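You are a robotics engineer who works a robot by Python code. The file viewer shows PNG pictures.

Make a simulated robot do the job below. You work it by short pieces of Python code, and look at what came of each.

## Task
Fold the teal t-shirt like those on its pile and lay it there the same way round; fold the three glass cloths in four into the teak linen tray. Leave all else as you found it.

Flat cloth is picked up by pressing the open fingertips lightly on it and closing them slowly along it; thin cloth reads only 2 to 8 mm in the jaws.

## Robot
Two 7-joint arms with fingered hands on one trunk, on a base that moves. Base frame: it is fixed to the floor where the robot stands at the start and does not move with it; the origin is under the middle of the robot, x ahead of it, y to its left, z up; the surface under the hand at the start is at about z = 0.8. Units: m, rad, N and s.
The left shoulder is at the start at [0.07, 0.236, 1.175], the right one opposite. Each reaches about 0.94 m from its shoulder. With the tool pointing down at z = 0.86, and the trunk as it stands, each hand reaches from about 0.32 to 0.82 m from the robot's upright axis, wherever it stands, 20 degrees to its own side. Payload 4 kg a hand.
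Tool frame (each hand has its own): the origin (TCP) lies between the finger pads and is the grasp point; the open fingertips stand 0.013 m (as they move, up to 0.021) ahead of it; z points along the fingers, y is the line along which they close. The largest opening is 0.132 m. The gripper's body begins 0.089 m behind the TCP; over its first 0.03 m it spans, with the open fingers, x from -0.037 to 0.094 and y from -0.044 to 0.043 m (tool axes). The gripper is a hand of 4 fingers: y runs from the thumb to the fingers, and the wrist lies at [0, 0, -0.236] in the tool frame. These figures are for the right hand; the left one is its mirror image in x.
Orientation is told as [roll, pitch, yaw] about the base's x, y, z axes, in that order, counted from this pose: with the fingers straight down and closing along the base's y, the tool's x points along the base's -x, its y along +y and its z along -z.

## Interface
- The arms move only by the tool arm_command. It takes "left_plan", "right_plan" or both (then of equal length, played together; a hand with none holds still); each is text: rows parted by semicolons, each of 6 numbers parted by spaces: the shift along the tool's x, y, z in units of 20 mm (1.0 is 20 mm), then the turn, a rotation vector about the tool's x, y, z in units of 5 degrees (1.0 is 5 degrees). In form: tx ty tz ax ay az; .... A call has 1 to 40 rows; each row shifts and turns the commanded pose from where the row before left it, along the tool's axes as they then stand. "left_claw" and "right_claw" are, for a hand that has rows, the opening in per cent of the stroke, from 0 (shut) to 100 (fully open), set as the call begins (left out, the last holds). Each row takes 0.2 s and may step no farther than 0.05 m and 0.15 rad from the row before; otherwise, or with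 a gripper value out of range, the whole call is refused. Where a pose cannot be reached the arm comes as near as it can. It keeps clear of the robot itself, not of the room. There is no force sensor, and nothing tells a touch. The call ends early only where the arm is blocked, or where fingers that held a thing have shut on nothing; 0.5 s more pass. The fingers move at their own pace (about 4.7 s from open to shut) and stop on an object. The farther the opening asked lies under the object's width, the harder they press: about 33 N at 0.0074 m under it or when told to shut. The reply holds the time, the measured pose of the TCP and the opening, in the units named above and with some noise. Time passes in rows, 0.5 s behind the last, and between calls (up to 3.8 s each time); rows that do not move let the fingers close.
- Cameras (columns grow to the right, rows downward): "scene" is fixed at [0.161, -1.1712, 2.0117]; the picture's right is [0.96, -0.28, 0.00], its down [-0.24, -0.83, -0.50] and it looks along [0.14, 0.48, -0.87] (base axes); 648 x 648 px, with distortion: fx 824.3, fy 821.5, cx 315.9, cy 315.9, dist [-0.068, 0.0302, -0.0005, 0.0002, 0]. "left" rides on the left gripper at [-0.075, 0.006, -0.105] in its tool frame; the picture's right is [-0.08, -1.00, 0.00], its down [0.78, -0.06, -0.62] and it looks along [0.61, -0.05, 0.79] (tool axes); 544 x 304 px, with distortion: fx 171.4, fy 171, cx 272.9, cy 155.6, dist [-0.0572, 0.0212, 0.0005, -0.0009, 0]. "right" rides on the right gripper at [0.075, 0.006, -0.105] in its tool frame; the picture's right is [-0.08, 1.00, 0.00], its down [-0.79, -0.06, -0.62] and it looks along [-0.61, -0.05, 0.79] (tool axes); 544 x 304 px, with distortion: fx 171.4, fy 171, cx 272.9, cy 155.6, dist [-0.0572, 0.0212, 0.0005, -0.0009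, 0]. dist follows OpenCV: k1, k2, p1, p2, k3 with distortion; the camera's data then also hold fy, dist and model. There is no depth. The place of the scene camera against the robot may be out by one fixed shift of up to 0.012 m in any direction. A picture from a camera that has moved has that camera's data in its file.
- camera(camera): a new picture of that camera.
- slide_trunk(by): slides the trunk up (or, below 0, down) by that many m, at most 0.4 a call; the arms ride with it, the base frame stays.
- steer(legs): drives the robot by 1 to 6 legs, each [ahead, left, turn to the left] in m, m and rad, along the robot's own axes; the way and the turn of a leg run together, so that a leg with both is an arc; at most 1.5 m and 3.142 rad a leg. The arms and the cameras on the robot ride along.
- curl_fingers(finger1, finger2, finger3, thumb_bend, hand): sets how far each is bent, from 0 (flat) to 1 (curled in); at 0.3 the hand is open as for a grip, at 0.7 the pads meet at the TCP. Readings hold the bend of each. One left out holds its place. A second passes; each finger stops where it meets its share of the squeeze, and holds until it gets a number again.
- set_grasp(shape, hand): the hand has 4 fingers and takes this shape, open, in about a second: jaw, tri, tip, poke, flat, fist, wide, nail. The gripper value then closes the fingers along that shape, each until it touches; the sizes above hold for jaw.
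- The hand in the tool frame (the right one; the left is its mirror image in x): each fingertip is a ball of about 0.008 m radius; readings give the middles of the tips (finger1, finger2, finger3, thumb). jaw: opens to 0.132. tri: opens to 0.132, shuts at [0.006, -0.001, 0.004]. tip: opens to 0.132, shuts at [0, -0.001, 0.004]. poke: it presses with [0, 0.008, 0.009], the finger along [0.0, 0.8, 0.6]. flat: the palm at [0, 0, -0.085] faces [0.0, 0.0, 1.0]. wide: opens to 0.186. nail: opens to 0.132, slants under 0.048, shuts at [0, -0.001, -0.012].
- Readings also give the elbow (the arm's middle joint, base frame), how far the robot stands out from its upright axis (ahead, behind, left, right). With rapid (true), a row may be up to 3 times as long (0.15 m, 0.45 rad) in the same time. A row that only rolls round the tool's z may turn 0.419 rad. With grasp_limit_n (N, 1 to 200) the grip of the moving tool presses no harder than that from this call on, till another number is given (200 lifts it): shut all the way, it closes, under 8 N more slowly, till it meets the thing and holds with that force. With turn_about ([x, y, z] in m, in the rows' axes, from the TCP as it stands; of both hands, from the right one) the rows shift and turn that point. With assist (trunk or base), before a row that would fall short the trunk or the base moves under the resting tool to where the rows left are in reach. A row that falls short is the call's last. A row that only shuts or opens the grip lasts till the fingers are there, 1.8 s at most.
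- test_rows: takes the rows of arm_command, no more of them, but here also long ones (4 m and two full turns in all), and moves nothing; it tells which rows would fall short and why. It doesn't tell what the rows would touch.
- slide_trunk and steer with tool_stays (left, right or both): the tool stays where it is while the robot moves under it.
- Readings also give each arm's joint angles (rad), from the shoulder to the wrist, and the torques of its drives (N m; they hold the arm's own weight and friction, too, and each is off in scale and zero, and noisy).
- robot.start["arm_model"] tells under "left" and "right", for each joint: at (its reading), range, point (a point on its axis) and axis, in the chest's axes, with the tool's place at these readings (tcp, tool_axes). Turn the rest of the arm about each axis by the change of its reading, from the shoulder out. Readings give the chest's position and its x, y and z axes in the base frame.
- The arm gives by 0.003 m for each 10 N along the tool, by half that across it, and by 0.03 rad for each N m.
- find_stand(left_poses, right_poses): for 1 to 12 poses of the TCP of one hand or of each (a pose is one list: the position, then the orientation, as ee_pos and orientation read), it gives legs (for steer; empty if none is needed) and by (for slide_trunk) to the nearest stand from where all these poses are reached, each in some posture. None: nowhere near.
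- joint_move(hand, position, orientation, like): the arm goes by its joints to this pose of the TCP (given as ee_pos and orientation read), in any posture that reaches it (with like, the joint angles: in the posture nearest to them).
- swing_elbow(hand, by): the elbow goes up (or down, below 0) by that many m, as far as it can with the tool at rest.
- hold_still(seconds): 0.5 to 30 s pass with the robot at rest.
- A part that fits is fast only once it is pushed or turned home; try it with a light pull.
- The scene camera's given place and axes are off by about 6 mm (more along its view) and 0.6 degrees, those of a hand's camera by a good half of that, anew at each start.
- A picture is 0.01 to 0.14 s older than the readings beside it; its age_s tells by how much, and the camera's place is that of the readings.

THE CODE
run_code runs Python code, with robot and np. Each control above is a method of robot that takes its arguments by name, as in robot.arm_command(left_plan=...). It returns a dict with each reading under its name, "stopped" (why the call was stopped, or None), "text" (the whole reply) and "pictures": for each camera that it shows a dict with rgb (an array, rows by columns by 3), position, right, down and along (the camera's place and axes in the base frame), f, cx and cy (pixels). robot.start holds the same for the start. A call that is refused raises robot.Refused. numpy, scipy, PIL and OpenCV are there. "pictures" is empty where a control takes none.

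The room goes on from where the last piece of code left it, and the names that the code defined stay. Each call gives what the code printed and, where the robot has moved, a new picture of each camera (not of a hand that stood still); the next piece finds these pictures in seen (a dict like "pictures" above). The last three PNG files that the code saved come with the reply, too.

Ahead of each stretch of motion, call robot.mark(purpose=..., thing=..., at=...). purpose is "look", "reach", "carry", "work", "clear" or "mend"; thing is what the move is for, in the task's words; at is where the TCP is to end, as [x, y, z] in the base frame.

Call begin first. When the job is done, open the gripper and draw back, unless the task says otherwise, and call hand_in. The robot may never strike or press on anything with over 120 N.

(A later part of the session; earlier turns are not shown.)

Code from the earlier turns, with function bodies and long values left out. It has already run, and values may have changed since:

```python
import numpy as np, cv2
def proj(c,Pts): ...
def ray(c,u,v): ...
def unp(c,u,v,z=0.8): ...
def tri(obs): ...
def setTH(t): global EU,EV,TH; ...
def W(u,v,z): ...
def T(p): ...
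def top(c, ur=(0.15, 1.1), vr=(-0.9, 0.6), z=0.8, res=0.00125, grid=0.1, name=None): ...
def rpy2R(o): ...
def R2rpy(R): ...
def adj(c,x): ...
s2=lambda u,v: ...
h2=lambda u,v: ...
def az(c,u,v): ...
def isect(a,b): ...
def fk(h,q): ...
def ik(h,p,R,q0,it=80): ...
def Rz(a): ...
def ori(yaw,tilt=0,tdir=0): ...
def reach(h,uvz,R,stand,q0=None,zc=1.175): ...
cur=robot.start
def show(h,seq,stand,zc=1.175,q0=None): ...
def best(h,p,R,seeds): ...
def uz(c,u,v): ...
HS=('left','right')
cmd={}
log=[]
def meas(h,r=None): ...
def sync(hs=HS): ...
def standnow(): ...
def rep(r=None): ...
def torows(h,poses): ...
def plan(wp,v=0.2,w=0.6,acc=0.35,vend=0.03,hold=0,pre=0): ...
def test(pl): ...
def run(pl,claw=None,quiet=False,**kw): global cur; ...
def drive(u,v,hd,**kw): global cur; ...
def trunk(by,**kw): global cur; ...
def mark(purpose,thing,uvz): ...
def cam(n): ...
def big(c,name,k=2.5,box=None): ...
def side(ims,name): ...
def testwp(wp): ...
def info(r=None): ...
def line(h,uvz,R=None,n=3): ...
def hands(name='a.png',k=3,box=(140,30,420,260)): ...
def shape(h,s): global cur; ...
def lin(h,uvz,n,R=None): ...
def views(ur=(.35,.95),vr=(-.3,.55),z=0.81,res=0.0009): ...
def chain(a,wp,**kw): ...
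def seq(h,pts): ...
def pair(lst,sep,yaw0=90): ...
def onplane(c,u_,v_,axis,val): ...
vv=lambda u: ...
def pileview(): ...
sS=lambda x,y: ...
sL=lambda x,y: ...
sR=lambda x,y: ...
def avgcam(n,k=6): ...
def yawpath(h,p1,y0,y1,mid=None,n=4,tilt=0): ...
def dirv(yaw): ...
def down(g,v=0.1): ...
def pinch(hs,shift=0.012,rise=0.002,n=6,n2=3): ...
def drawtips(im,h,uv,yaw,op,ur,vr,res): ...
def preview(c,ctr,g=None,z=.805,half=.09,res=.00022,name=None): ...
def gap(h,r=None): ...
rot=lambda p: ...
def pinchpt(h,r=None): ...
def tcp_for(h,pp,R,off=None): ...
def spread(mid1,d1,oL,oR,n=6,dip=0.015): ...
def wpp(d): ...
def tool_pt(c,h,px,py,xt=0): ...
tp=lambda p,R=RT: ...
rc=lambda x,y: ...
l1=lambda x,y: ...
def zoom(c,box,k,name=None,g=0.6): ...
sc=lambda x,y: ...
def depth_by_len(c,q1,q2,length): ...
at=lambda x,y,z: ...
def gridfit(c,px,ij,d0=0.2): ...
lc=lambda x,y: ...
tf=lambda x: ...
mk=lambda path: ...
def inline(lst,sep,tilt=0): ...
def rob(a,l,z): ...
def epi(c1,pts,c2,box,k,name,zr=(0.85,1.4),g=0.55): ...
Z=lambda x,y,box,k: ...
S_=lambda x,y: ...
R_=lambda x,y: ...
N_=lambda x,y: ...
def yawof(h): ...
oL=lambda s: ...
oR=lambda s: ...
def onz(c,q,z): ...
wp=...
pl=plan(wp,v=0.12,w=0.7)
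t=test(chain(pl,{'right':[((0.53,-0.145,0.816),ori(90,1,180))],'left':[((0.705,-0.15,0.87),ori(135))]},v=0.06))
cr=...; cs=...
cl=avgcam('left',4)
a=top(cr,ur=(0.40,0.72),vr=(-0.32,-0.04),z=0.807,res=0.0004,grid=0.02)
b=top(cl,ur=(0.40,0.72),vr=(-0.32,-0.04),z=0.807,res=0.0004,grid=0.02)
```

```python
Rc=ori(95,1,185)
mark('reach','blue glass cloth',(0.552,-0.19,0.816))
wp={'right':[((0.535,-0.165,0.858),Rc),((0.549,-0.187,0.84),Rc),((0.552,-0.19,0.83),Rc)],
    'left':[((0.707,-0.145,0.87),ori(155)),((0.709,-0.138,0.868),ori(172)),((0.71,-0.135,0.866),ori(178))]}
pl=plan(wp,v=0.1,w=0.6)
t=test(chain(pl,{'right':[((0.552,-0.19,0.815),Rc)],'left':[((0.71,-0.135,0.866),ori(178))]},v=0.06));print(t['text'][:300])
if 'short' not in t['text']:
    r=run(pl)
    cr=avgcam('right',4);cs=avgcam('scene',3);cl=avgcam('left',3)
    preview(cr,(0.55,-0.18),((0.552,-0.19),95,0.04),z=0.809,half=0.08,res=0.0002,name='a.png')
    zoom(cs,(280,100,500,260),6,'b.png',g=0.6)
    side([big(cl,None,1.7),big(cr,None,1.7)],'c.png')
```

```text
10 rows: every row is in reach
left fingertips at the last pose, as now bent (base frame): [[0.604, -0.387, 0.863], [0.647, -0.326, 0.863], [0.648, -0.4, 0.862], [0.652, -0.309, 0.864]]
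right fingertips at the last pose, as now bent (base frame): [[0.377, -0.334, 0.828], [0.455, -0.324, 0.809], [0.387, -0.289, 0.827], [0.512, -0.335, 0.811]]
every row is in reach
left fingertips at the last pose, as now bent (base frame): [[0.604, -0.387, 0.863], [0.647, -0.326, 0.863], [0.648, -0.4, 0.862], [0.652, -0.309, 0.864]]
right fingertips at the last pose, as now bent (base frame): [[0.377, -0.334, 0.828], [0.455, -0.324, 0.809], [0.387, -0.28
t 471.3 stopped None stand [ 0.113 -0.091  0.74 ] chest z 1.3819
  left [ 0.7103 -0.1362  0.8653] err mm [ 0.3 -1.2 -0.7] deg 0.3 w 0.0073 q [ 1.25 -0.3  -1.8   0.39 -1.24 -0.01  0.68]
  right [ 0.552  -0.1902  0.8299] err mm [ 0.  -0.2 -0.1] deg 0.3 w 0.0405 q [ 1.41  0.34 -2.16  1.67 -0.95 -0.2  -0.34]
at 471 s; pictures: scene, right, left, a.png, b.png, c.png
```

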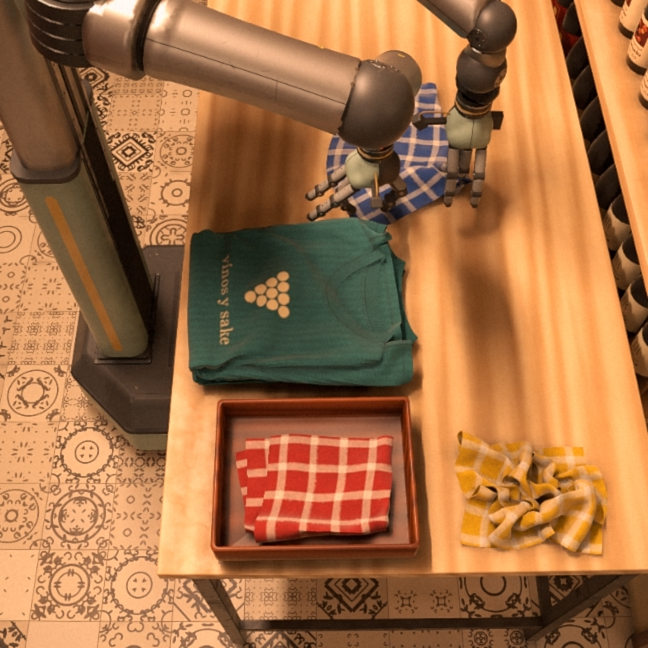

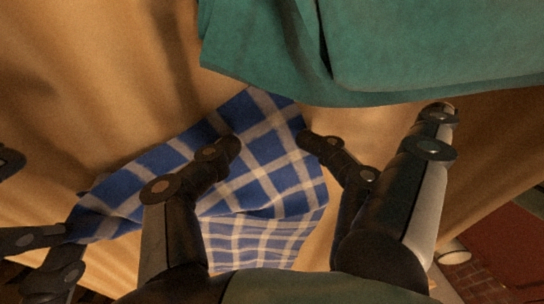

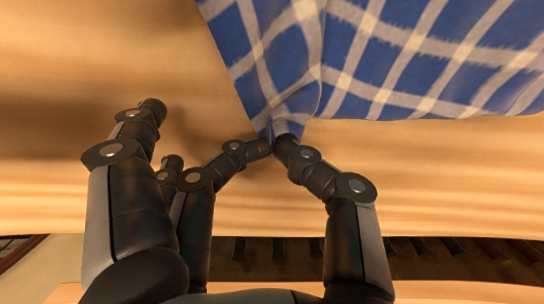

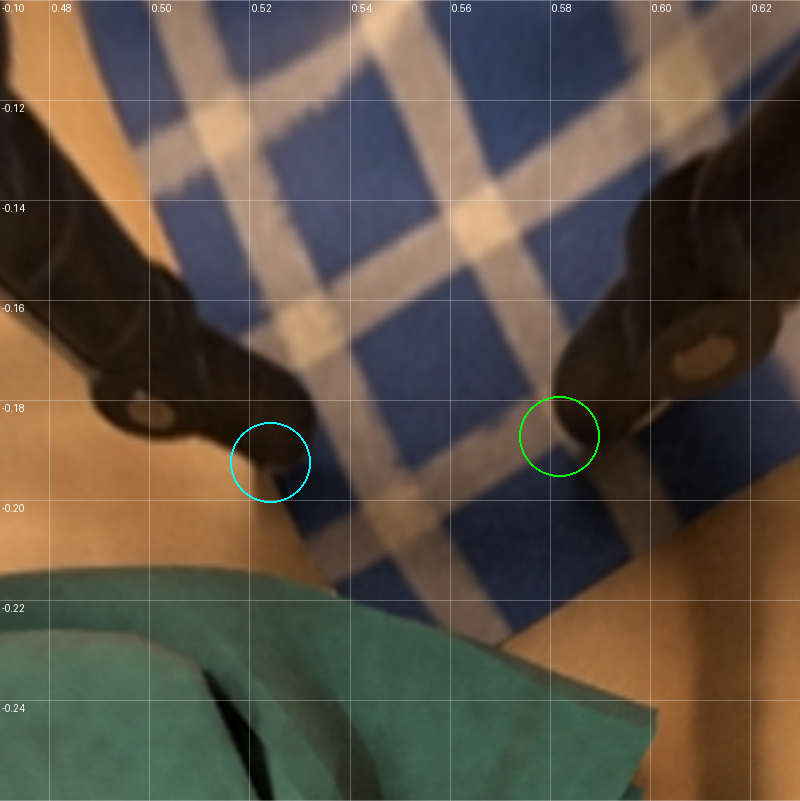

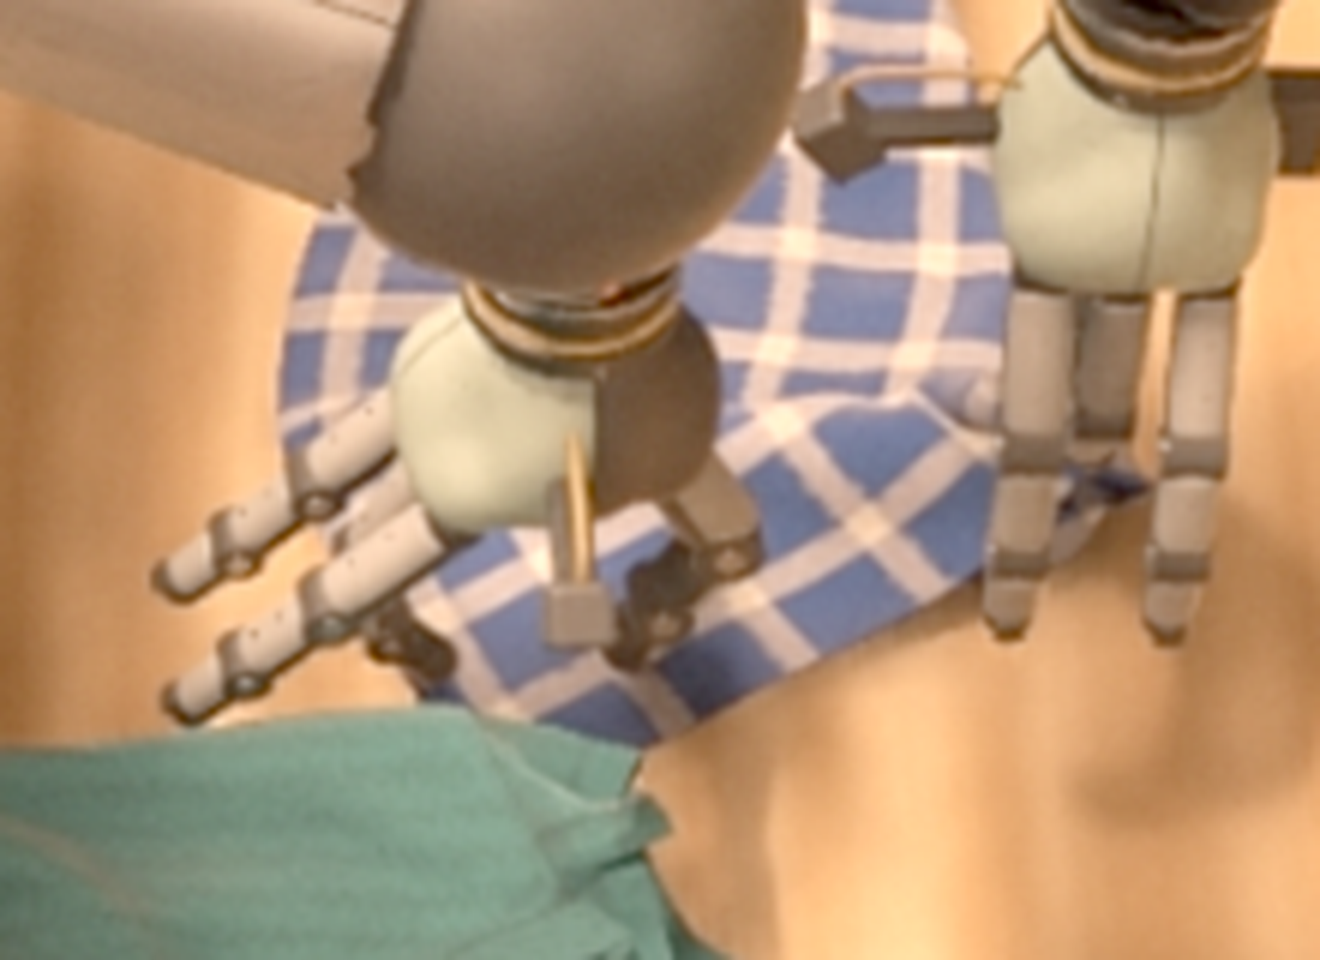

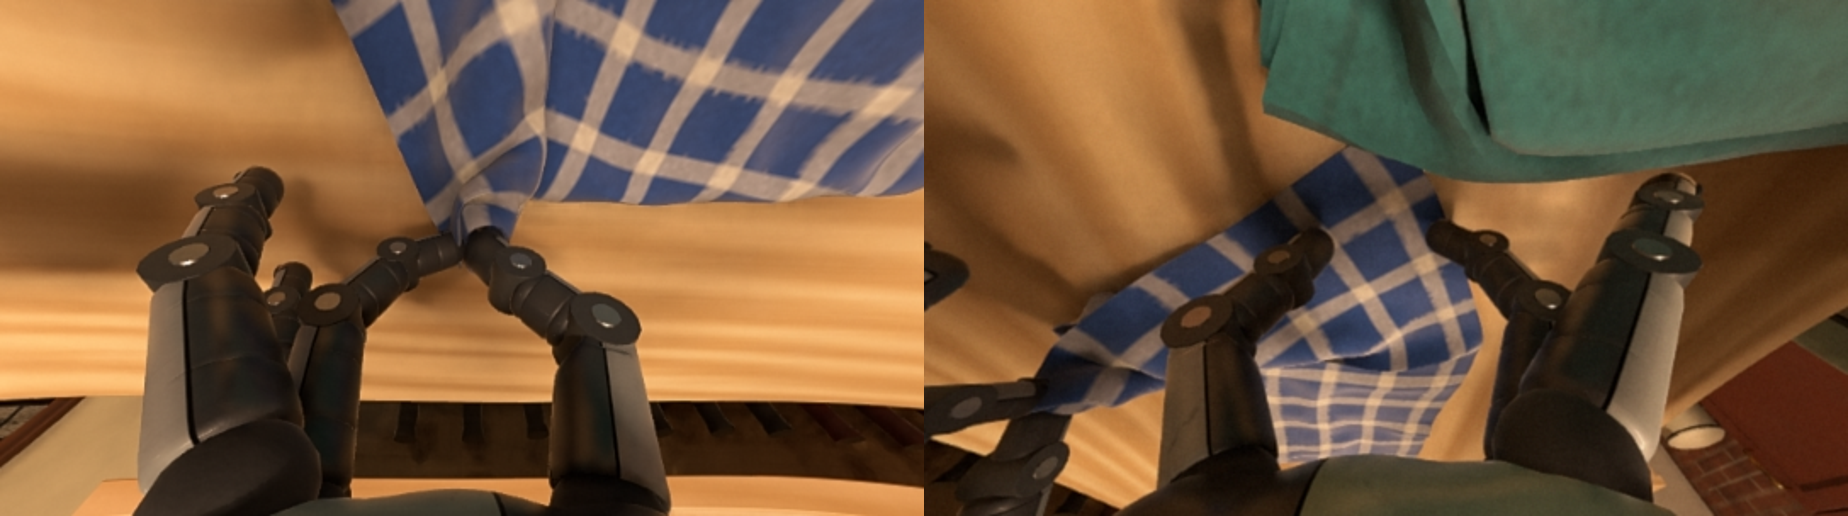

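```python
pl=plan({'right':[((0.559,-0.191,0.824),Rc),((0.561,-0.191,0.8158),Rc)]},v=0.05,vend=0.015)
t=test(pl);print(t['text'][:100])
if 'short' not in t['text']:
    r=run(pl);print(cur['right_fingertips'])
    mark('work','blue glass cloth',(0.561,-0.191,0.816))
    r=run({'right':seq('right',[((0.561,-0.191,0.8152),3)])},claw={'right':0.018},grasp_limit_n=14);print(cur['right_fingertips'])
    cr=avgcam('right',4);cs=avgcam('scene',3)
    zoom(cs,(280,100,500,260),6,'b.png',g=0.6)
    zoom(cr,(150,40,420,220),5,'a.png',g=0.55)
```

```text
3 rows: every row is in reach
right fingertips at the last pose, as now bent (base frame): [[0.386, -0.337, 0.829], [0.463, -0.328, 0.81], [0.396, -0.292, 0.828], [0.52, -0.338, 0.812]]
every row is in reach
right fingertips at the last pose, as now bent (base frame): [[0.386, -0.337, 
t 472.3 stopped None stand [ 0.113 -0.091  0.74 ] chest z 1.3821
  left [ 0.7098 -0.1364  0.866 ] err mm [-0.2 -1.4  0. ] deg 0.4 w 0.0073 q [ 1.25 -0.3  -1.8   0.39 -1.24 -0.01  0.68]
  right [ 0.5614 -0.1904  0.8183] err mm [0.4 0.6 2.5] deg 0.2 w 0.041 q [ 1.39  0.32 -2.16  1.61 -0.93 -0.18 -0.37]
[[0.0229, 0.103, -0.012], [0.0001, 0.0281, 0.0052], [-0.0235, 0.1014, -0.0115], [0.0002, -0.0287, 0.0031]]
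t 473.8 stopped None stand [ 0.113 -0.091  0.74 ] chest z 1.3818
  left [ 0.7102 -0.1367  0.8657] err mm [ 0.2 -1.7 -0.3] deg 0.4 w 0.0073 q [ 1.25 -0.3  -1.8   0.39 -1.24 -0.01  0.68]
  right [ 0.562  -0.1909  0.8164] err mm [1.  0.1 1.2] deg 0.2 w 0.0138 q [ 1.39  0.32 -2.16  1.61 -0.93 -0.18 -0.38]
[[0.0236, 0.0886, -0.0014], [-0.0002, 0.0073, 0.002], [-0.0228, 0.0877, -0.0011], [-0.0006, -0.0129, 0.0011]]
at 474 s; pictures: scene, right, b.png, a.png
```

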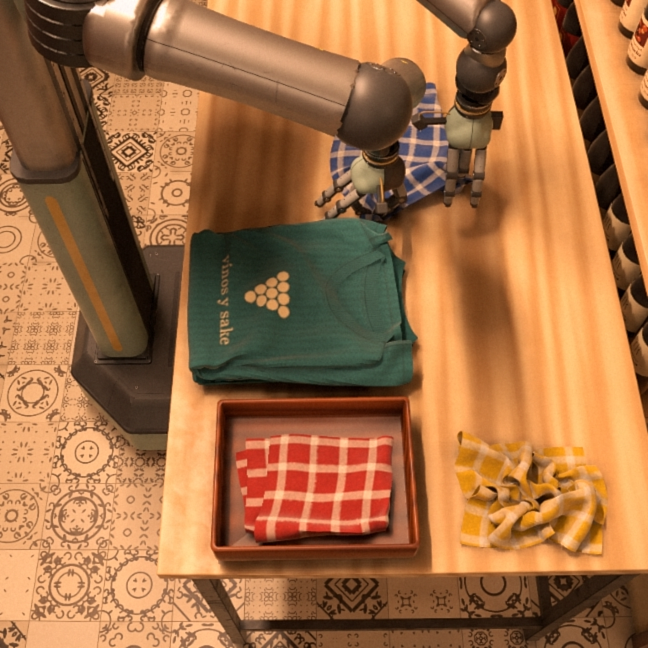

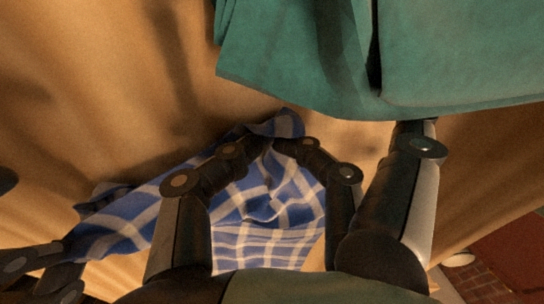

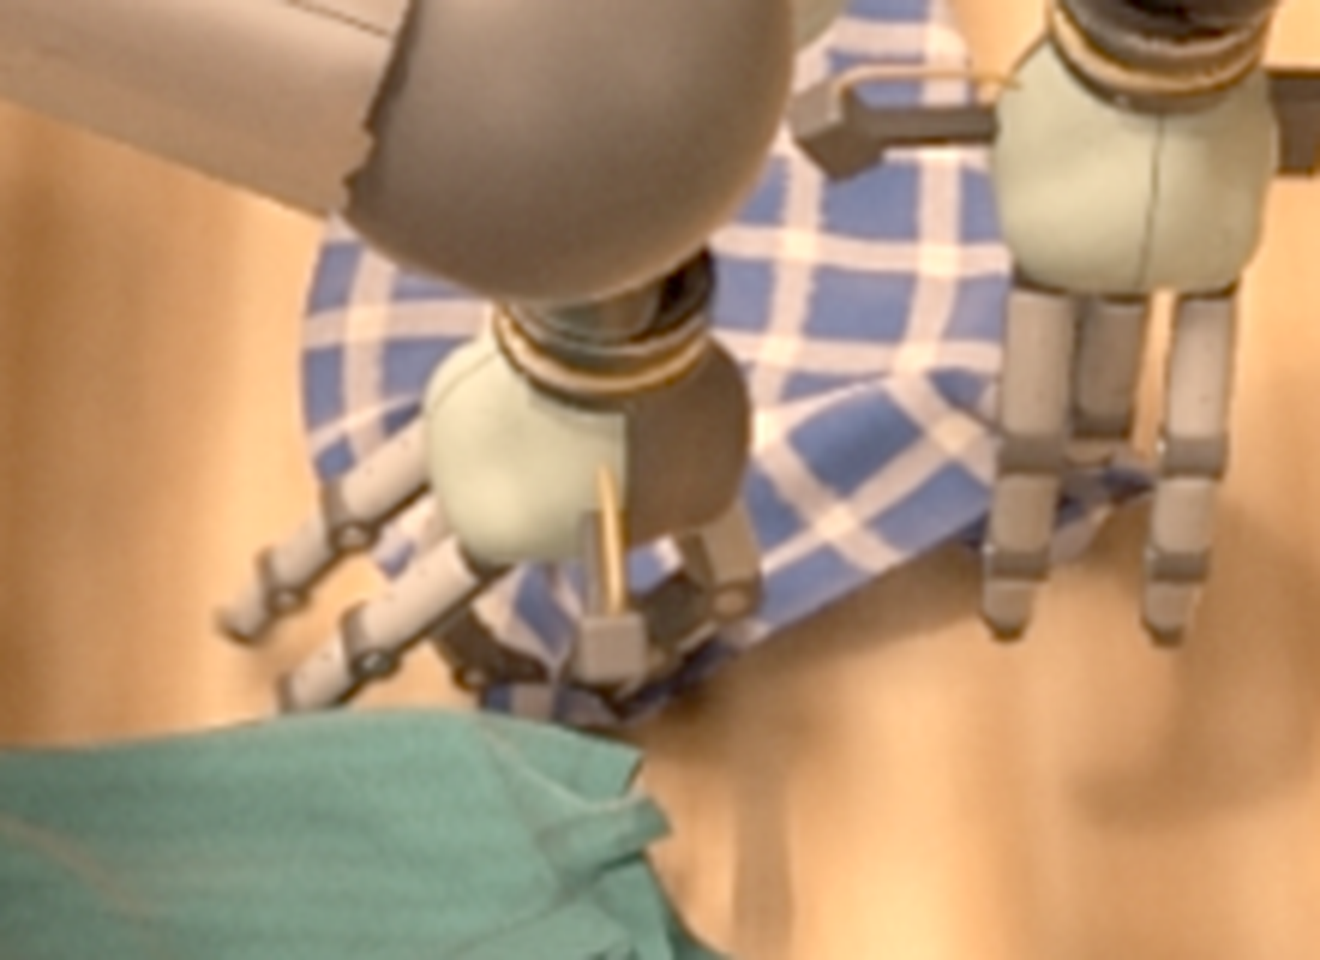

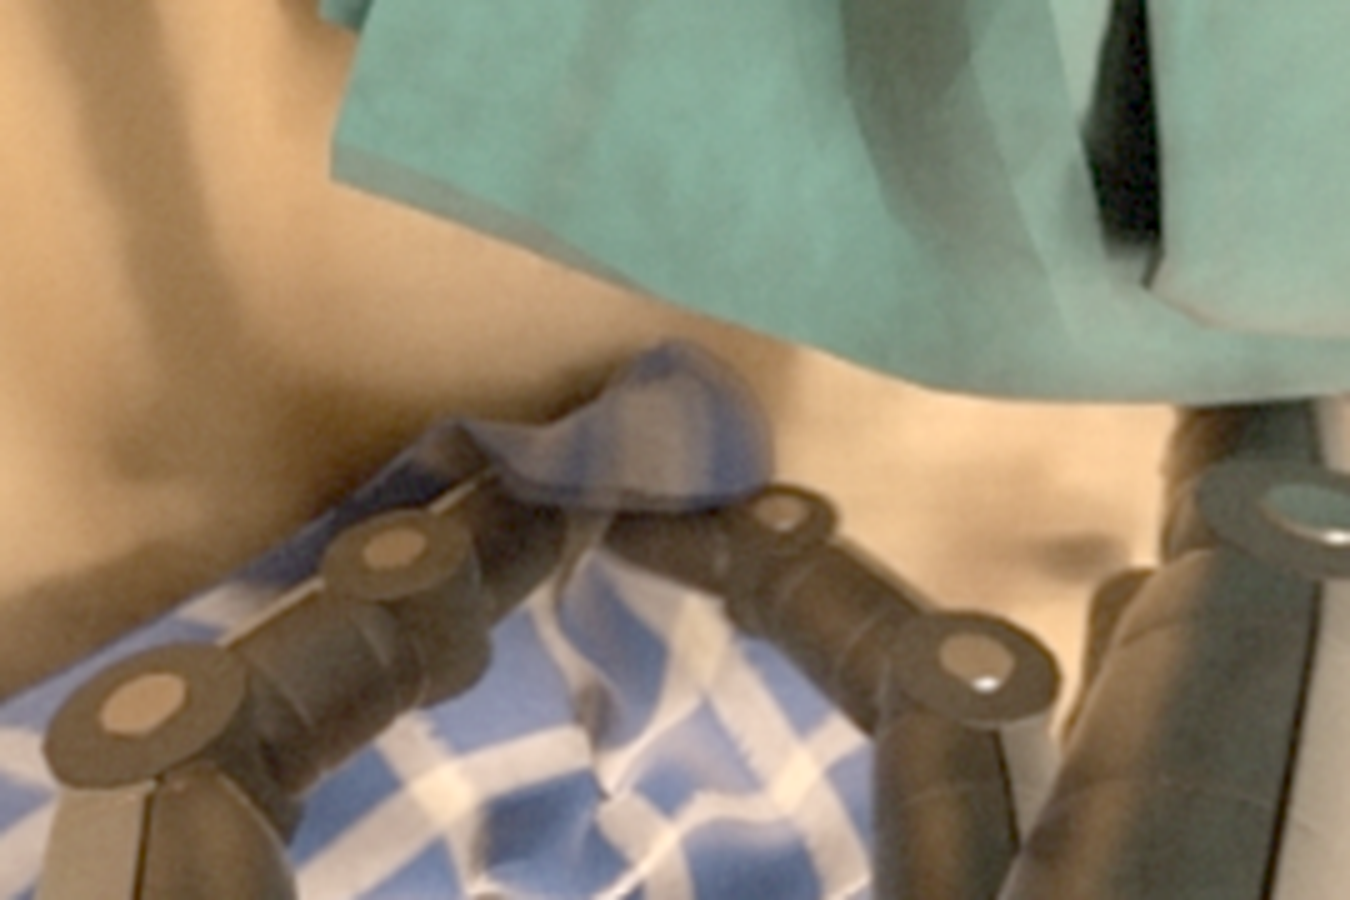

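```python
r=run({'right':seq('right',[((0.561,-0.191,0.8158),2)])},claw={'right':0.0},grasp_limit_n=14);print(cur['right_fingertips'])
for r in log:
    if 325<r['t']<390:
        s=''
        for h in HS:
            p=T(np.array(r[h+'_ee_pos']));s+=' %s %s o%s'%(h[0],p.round(3),np.degrees(r[h+'_orientation']).round(0))
        print(round(r['t'],1),s)
```

```text
t 475.7 stopped None stand [ 0.113 -0.091  0.74 ] chest z 1.3818
  left [ 0.7102 -0.1367  0.8656] err mm [ 0.2 -1.7 -0.4] deg 0.4 w 0.0073 q [ 1.25 -0.3  -1.8   0.39 -1.24 -0.01  0.68]
  right [ 0.5627 -0.1906  0.8168] err mm [1.7 0.4 1. ] deg 0.3 w 0.01 q [ 1.39  0.32 -2.16  1.61 -0.93 -0.18 -0.38]
[[0.0229, 0.0825, 0.0012], [0.0, 0.0072, 0.003], [-0.0238, 0.0879, -0.0009], [0.0007, -0.0107, 0.0017]]
332.5  l [0.565 0.102 1.124] o[ 0. 70. 85.] r [ 0.6   -0.057  1.329] o[-0.  0.  5.]
340.0  l [0.571 0.026 1.123] o[-1. 70. 60.] r [ 0.6   -0.057  1.329] o[-0.  0.  5.]
344.5  l [ 0.56  -0.024  1.114] o[-0. 70. 60.] r [ 0.6   -0.057  1.329] o[-0.  0.  5.]
347.1  l [ 0.56  -0.024  1.114] o[-1. 71. 60.] r [ 0.6   -0.057  1.329] o[-0.  0.  5.]
352.6  l [0.469 0.086 1.249] o[ 0.  0. 74.] r [ 0.47  -0.141  1.248] o[-0.  0.  5.]
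361.5  l [0.701 0.084 0.999] o[-0.  1. 75.] r [ 0.7   -0.144  0.998] o[0. 0. 4.]
365.1  l [0.545 0.085 0.836] o[-0.  0. 80.] r [ 0.571 -0.142  0.837] o[ 0.  0. -7.]
368.1  l [0.73  0.098 0.977] o[-0.  1. 79.] r [ 0.757 -0.128  0.977] o[-0.  0. -8.]
371.8  l [0.546 0.084 0.834] o[-0.  1. 80.] r [ 0.573 -0.141  0.835] o[ 0.  0. -8.]
376.8  l [0.56  0.086 0.833] o[-0.  1. 80.] r [ 0.588 -0.141  0.834] o[-0. -0. -8.]
380.5  l [0.53  0.097 0.944] o[-0.  1. 80.] r [ 0.558 -0.15   0.944] o[-0. -0. -7.]
384.4  l [ 0.71  -0.027  0.86 ] o[  2.  -0. -10.] r [ 0.525 -0.043  0.844] o[ 2.  0. -8.]
385.9  l [ 0.709 -0.025  0.817] o[  2.  -0. -10.] r [ 0.522 -0.048  0.818] o[ 1.  0. -8.]
388.0  l [ 0.71  -0.024  0.816] o[  2.  -0. -10.] r [ 0.523 -0.047  0.817] o[ 2.  0. -8.]
389.4  l [ 0.71  -0.024  0.816] o[  2.  -0. -10.] r [ 0.524 -0.047  0.817] o[ 2.  0. -8.]
at 476 s; pictures: scene
```

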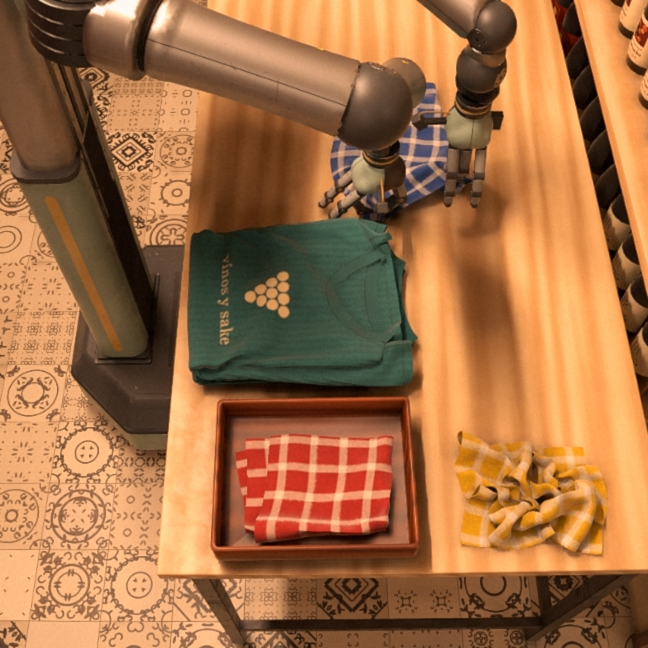

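```python
oL=lambda s: ori(178-8*s)
oR=lambda s: ori(95+67*max(0,(s-0.15)/0.85))
wp=spread((0.745,-0.03,1.25),(0,0.19,0.008),oL,oR,n=7,dip=0.005)
for h in wp: print(h,[np.round(p,3).tolist() for p,_ in wp[h]])
mark('carry','blue glass cloth',tuple(wp['right'][-1][0]))
pl=plan(wp,v=0.15,w=0.55,acc=0.15)
t=test(pl);print(t['text'][:300])
if 'short' not in t['text']:
    r=run(pl)
    print(cur['right_fingertips'],cur['left_fingertips'])
    cl=avgcam('left',2);cr=avgcam('right',2);cs=avgcam('scene',2)
    side([big(cl,None,1.7),big(cr,None,1.7)],'a.png')
    zoom(cs,(380,0,648,200),5,'b.png',g=0.7)
```

```text
start sep 0.16673993112396857
left [[0.721, -0.102, 0.924], [0.73, -0.07, 0.981], [0.737, -0.038, 1.038], [0.741, -0.009, 1.093], [0.743, 0.017, 1.148], [0.744, 0.041, 1.202], [0.744, 0.062, 1.256]]
right [[0.581, -0.186, 0.875], [0.603, -0.181, 0.936], [0.627, -0.175, 0.997], [0.654, -0.167, 1.059], [0.683, -0.156, 1.121], [0.713, -0.142, 1.185], [0.744, -0.127, 1.248]]
21 rows: every row is in reach
left fingertips at the last pose, as now bent (base frame): [[0.68, -0.199, 1.253], [0.732, -0.144, 1.254], [0.722, -0.219, 1.252], [0.738, -0.129, 1.254]]
right fingertips at the last pose, as now bent (base frame): [[0.658, -0.402, 1.247], [0.68, -0.325, 1.245], [0.617, -0.38, 1.249], [0.69, -0.31, 1.246]]
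every row is in reach
left fingertips at the last pose, as now bent (base frame): [[0.68, -0.199, 1.253], [0.732, -0.144, 1.254], [0.722, -0.219, 1.252], [0.738, -0.129, 1.254]]
right fingertips at the last pose, as now bent (base frame): [[0.658, -0.402, 1.247], [0.68, -0.325, 1.245], [0.617, -0.38
t 480.4 stopped None stand [ 0.113 -0.091  0.74 ] chest z 1.382
  left [0.7428 0.061  1.2574] err mm [-1.6 -1.   1.4] deg 0.4 w 0.0073 q [ 2.25  0.19 -2.3   1.24 -1.26  0.81  0.74]
  right [ 0.7439 -0.1234  1.2503] err mm [-0.2  3.2  2. ] deg 0.5 w 0.0088 q [ 2.17 -0.05 -2.22  1.03 -1.32  0.86 -1.83]
[[0.0232, 0.0776, 0.0043], [-0.0011, 0.0065, 0.0034], [-0.024, 0.0765, 0.0036], [0.0001, -0.0119, 0.0021]] [[-0.0237, 0.0774, 0.0034], [-0.0002, 0.0061, 0.0022], [0.0225, 0.0768, 0.0043], [0.0004, -0.0107, 0.0014]]
at 481 s; pictures: scene, right, left, a.png, b.png
```

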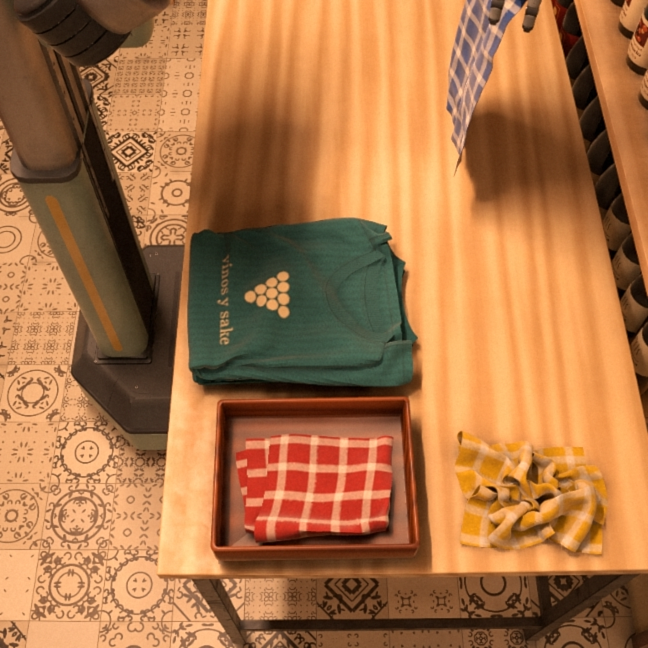

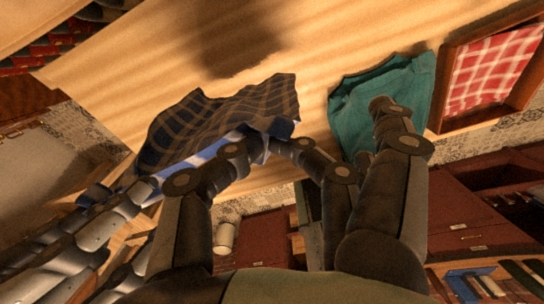

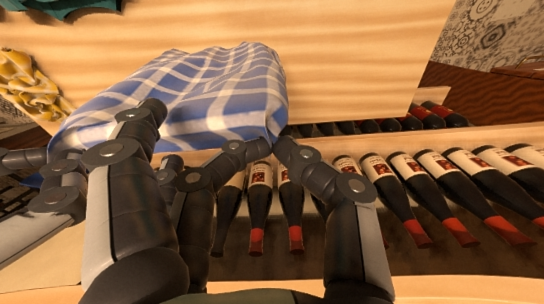

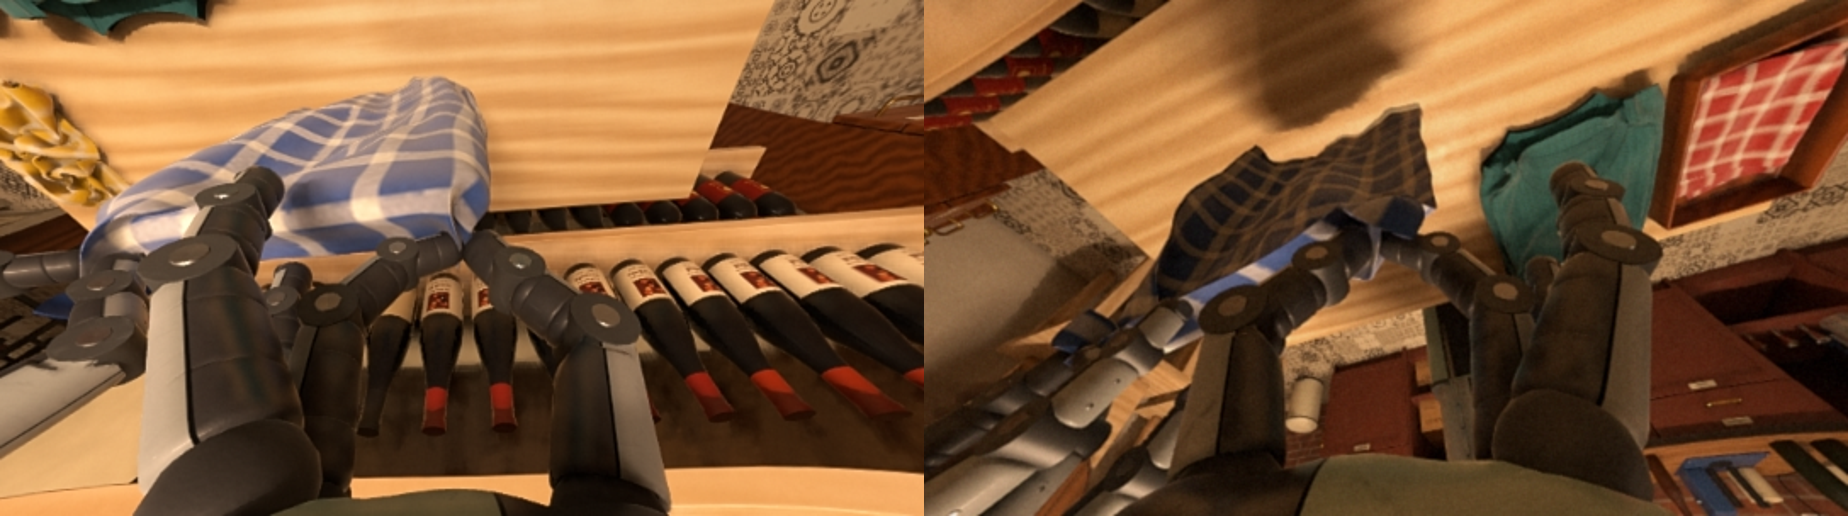

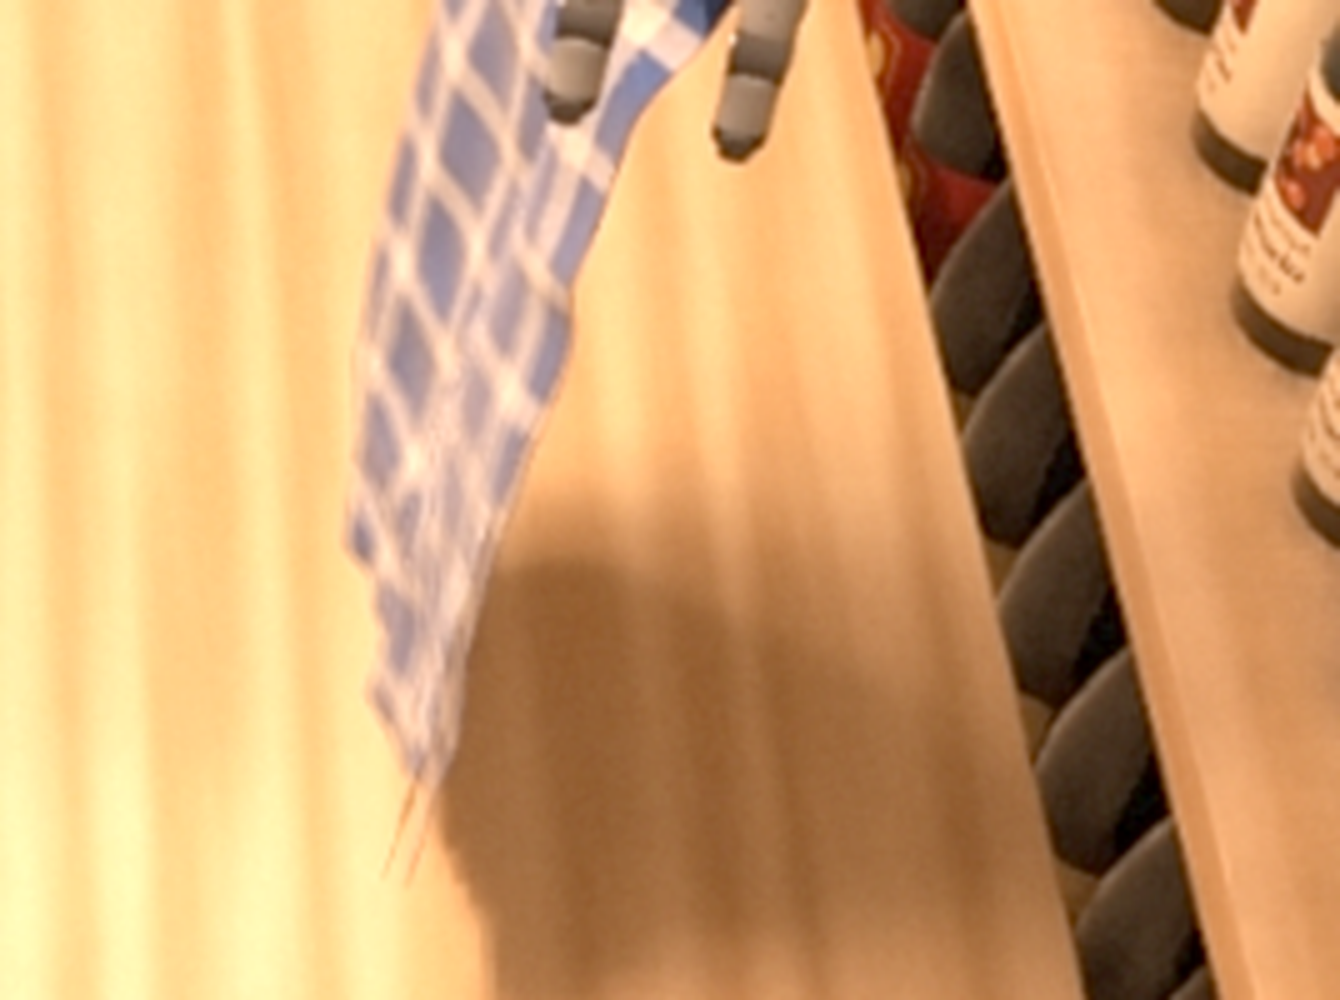

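```python
cl=avgcam('left',3);cr=avgcam('right',3);cs=avgcam('scene',3)
zoom(cl,(30,20,320,200),5,'a.png',g=0.7)
zoom(cr,(60,50,330,230),5.5,'b.png',g=0.45)
zoom(cs,(410,0,560,200),5,'c.png',g=0.9)
```

```text
at 482 s; pictures: a.png, b.png, c.png
```

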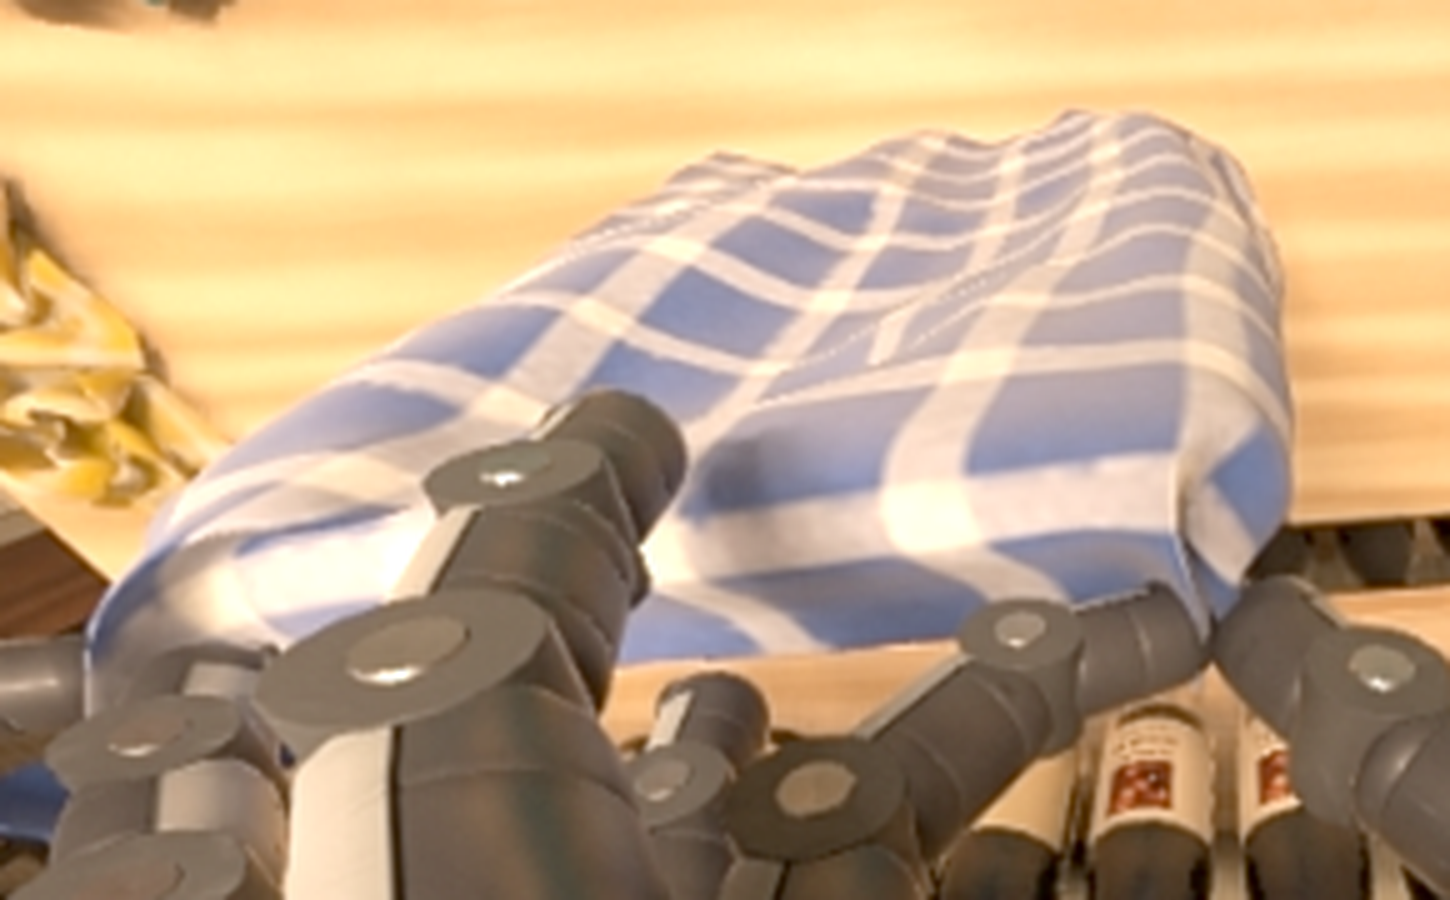

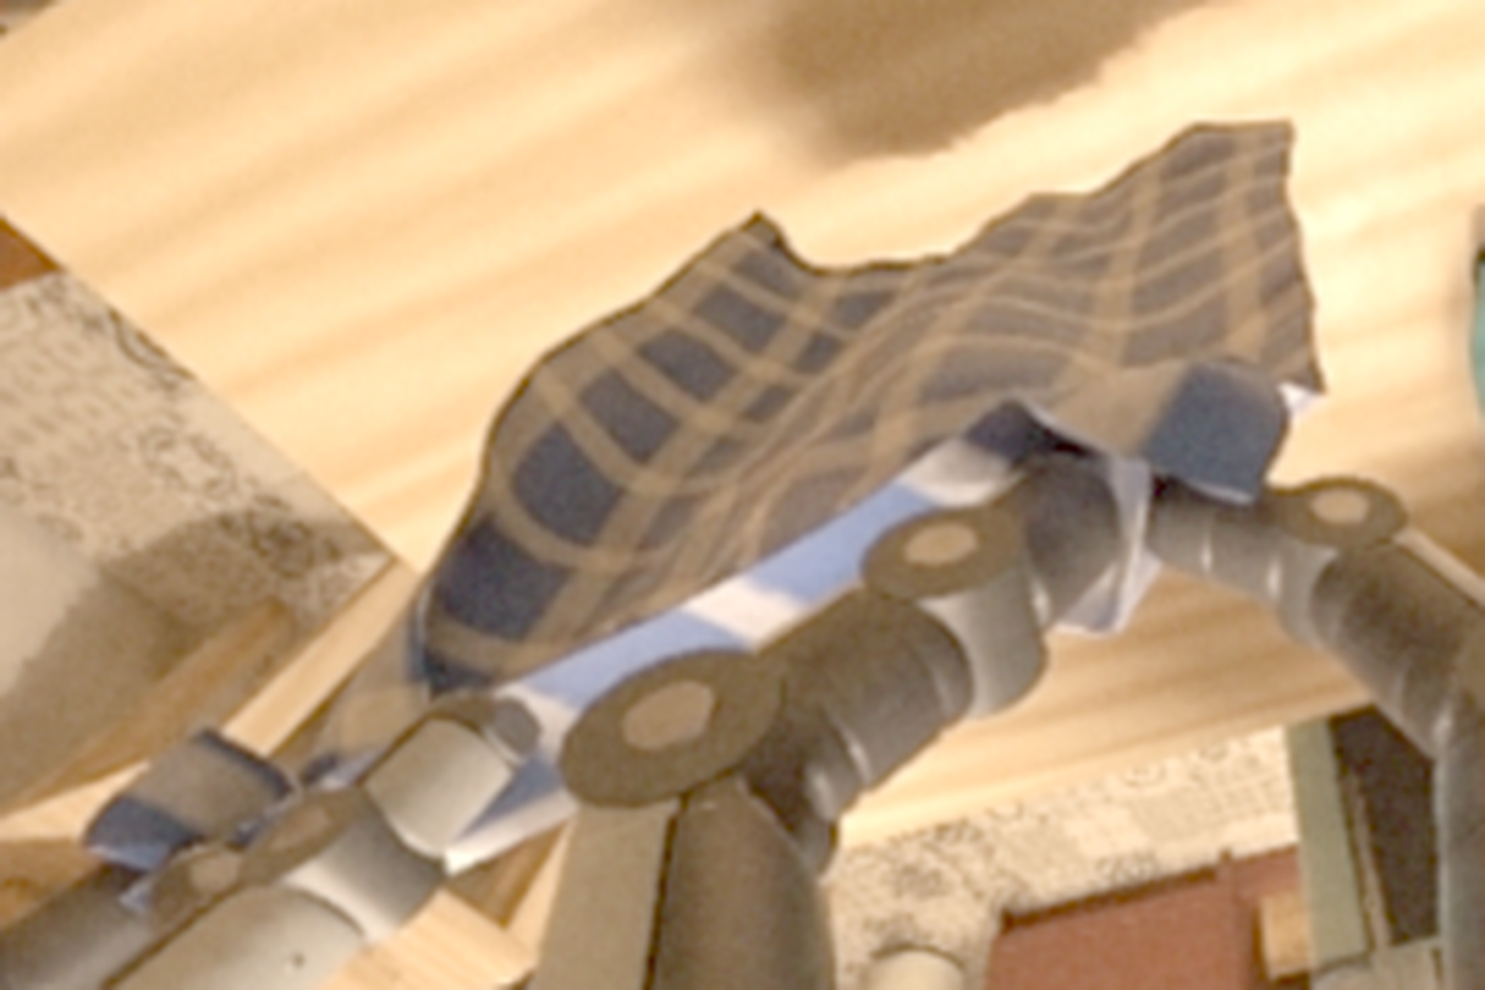

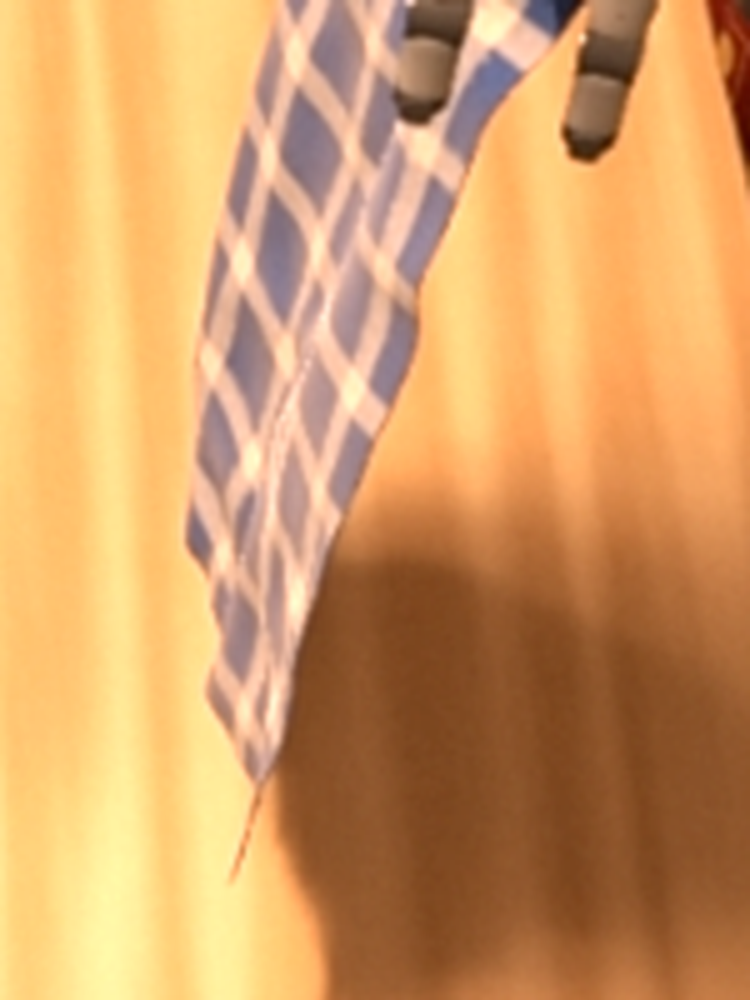

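```python
R_=lambda x,y:Z(x,y,(60,50),5.5);S_=lambda x,y:Z(x,y,(410,0),5);L_=lambda x,y:Z(x,y,(30,20),5)
p,res=tri([(cs,*S_(232,882)),(cr,*R_(1290,123))]);print('FL',T(p).round(3),np.round(res,4));zh=p[2]
for q in [(1290,123),(1190,125),(1100,190),(1035,195),(945,258),(820,272),(790,250),(760,213)]: print(q,onz(cr,R_(*q),zh).round(3))
for q in [(720,152),(800,172),(925,130),(1000,148),(1070,112),(1140,114),(1210,145)]: print(q,onz(cl,L_(*q),zh).round(3))
for q in [(232,882),(260,782),(207,685),(220,630),(187,545)]: print(q,onz(cs,S_(*q),zh).round(3))
```

```text
FL [ 0.701 -0.163  0.881] [0.0004 0.0004]
(1290, 123) [ 0.701 -0.162  0.881]
(1190, 125) [ 0.717 -0.119  0.881]
(1100, 190) [ 0.706 -0.067  0.881]
(1035, 195) [ 0.716 -0.037  0.881]
(945, 258) [0.706 0.02  0.881]
(820, 272) [0.725 0.083 0.881]
(790, 250) [0.74  0.09  0.881]
(760, 213) [0.762 0.093 0.881]
(720, 152) [ 0.691 -0.182  0.881]
(800, 172) [ 0.704 -0.146  0.881]
(925, 130) [ 0.693 -0.078  0.881]
(1000, 148) [ 0.705 -0.044  0.881]
(1070, 112) [ 0.694 -0.007  0.881]
(1140, 114) [0.698 0.026 0.881]
(1210, 145) [0.714 0.058 0.881]
(232, 882) [ 0.701 -0.163  0.881]
(260, 782) [ 0.716 -0.117  0.881]
(207, 685) [ 0.701 -0.072  0.881]
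(220, 630) [ 0.708 -0.045  0.881]
(187, 545) [ 0.7   -0.003  0.881]
at 482 s; pictures: none, as the robot has not moved
```

```python
RL=ori(170);RR=ori(162)
def two(lst,d=(0,0.186,0.008)):
    d=np.array(d)
    return wpp({'left':[(np.array(m)+d/2,RL) for m in lst],'right':[(np.array(m)-d/2,RR) for m in lst]})
vm=-0.022
wp=two([(0.772,-0.026,1.21),(0.755,vm,1.178),(0.705,vm,1.152),(0.60,vm,1.06),(0.485,vm,0.95)])
mark('work','blue glass cloth',tuple(wp['right'][-1][0]))
pl=plan(wp,v=0.11,acc=0.15)
t=test(pl);print(t['text'][:300])
if 'short' not in t['text']:
    r=run(pl)
    cl=avgcam('left',2);cr=avgcam('right',2);cs=avgcam('scene',2)
    side([big(cl,None,1.7),big(cr,None,1.7)],'a.png')
    side([top(c,ur=(0.40,0.80),vr=(-0.25,0.2),z=0.807,res=0.0007,grid=0.05) for c in (cs,cl,cr)],'b.png')
```

```text
24 rows: every row is in reach
left fingertips at the last pose, as now bent (base frame): [[0.431, -0.124, 0.953], [0.482, -0.07, 0.954], [0.473, -0.144, 0.952], [0.49, -0.054, 0.954]]
right fingertips at the last pose, as now bent (base frame): [[0.413, -0.32, 0.944], [0.433, -0.247, 0.945], [0.375, -0.294, 0.944], [0.443, -0.232, 0.947]]
every row is in reach
left fingertips at the last pose, as now bent (base frame): [[0.431, -0.124, 0.953], [0.482, -0.07, 0.954], [0.473, -0.144, 0.952], [0.49, -0.054, 0.954]]
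right fingertips at the last pose, as now bent (base frame): [[0.413, -0.32, 0.944], [0.433, -0.247, 0.945], [0.375, -0.294
t 487.5 stopped None stand [ 0.113 -0.091  0.74 ] chest z 1.3815
  left [0.4822 0.0679 0.9581] err mm [-2.3 -0.9  2.3] deg 0.3 w 0.0073 q [ 1.73  0.58 -2.18  2.23 -1.06 -0.2   1.38]
  right [ 0.4849 -0.116   0.95  ] err mm [0.3 1.7 1.2] deg 0.3 w 0.0088 q [ 1.7   0.17 -2.12  2.04 -1.04 -0.12 -1.02]
at 488 s; pictures: scene, right, left, a.png, b.png
```

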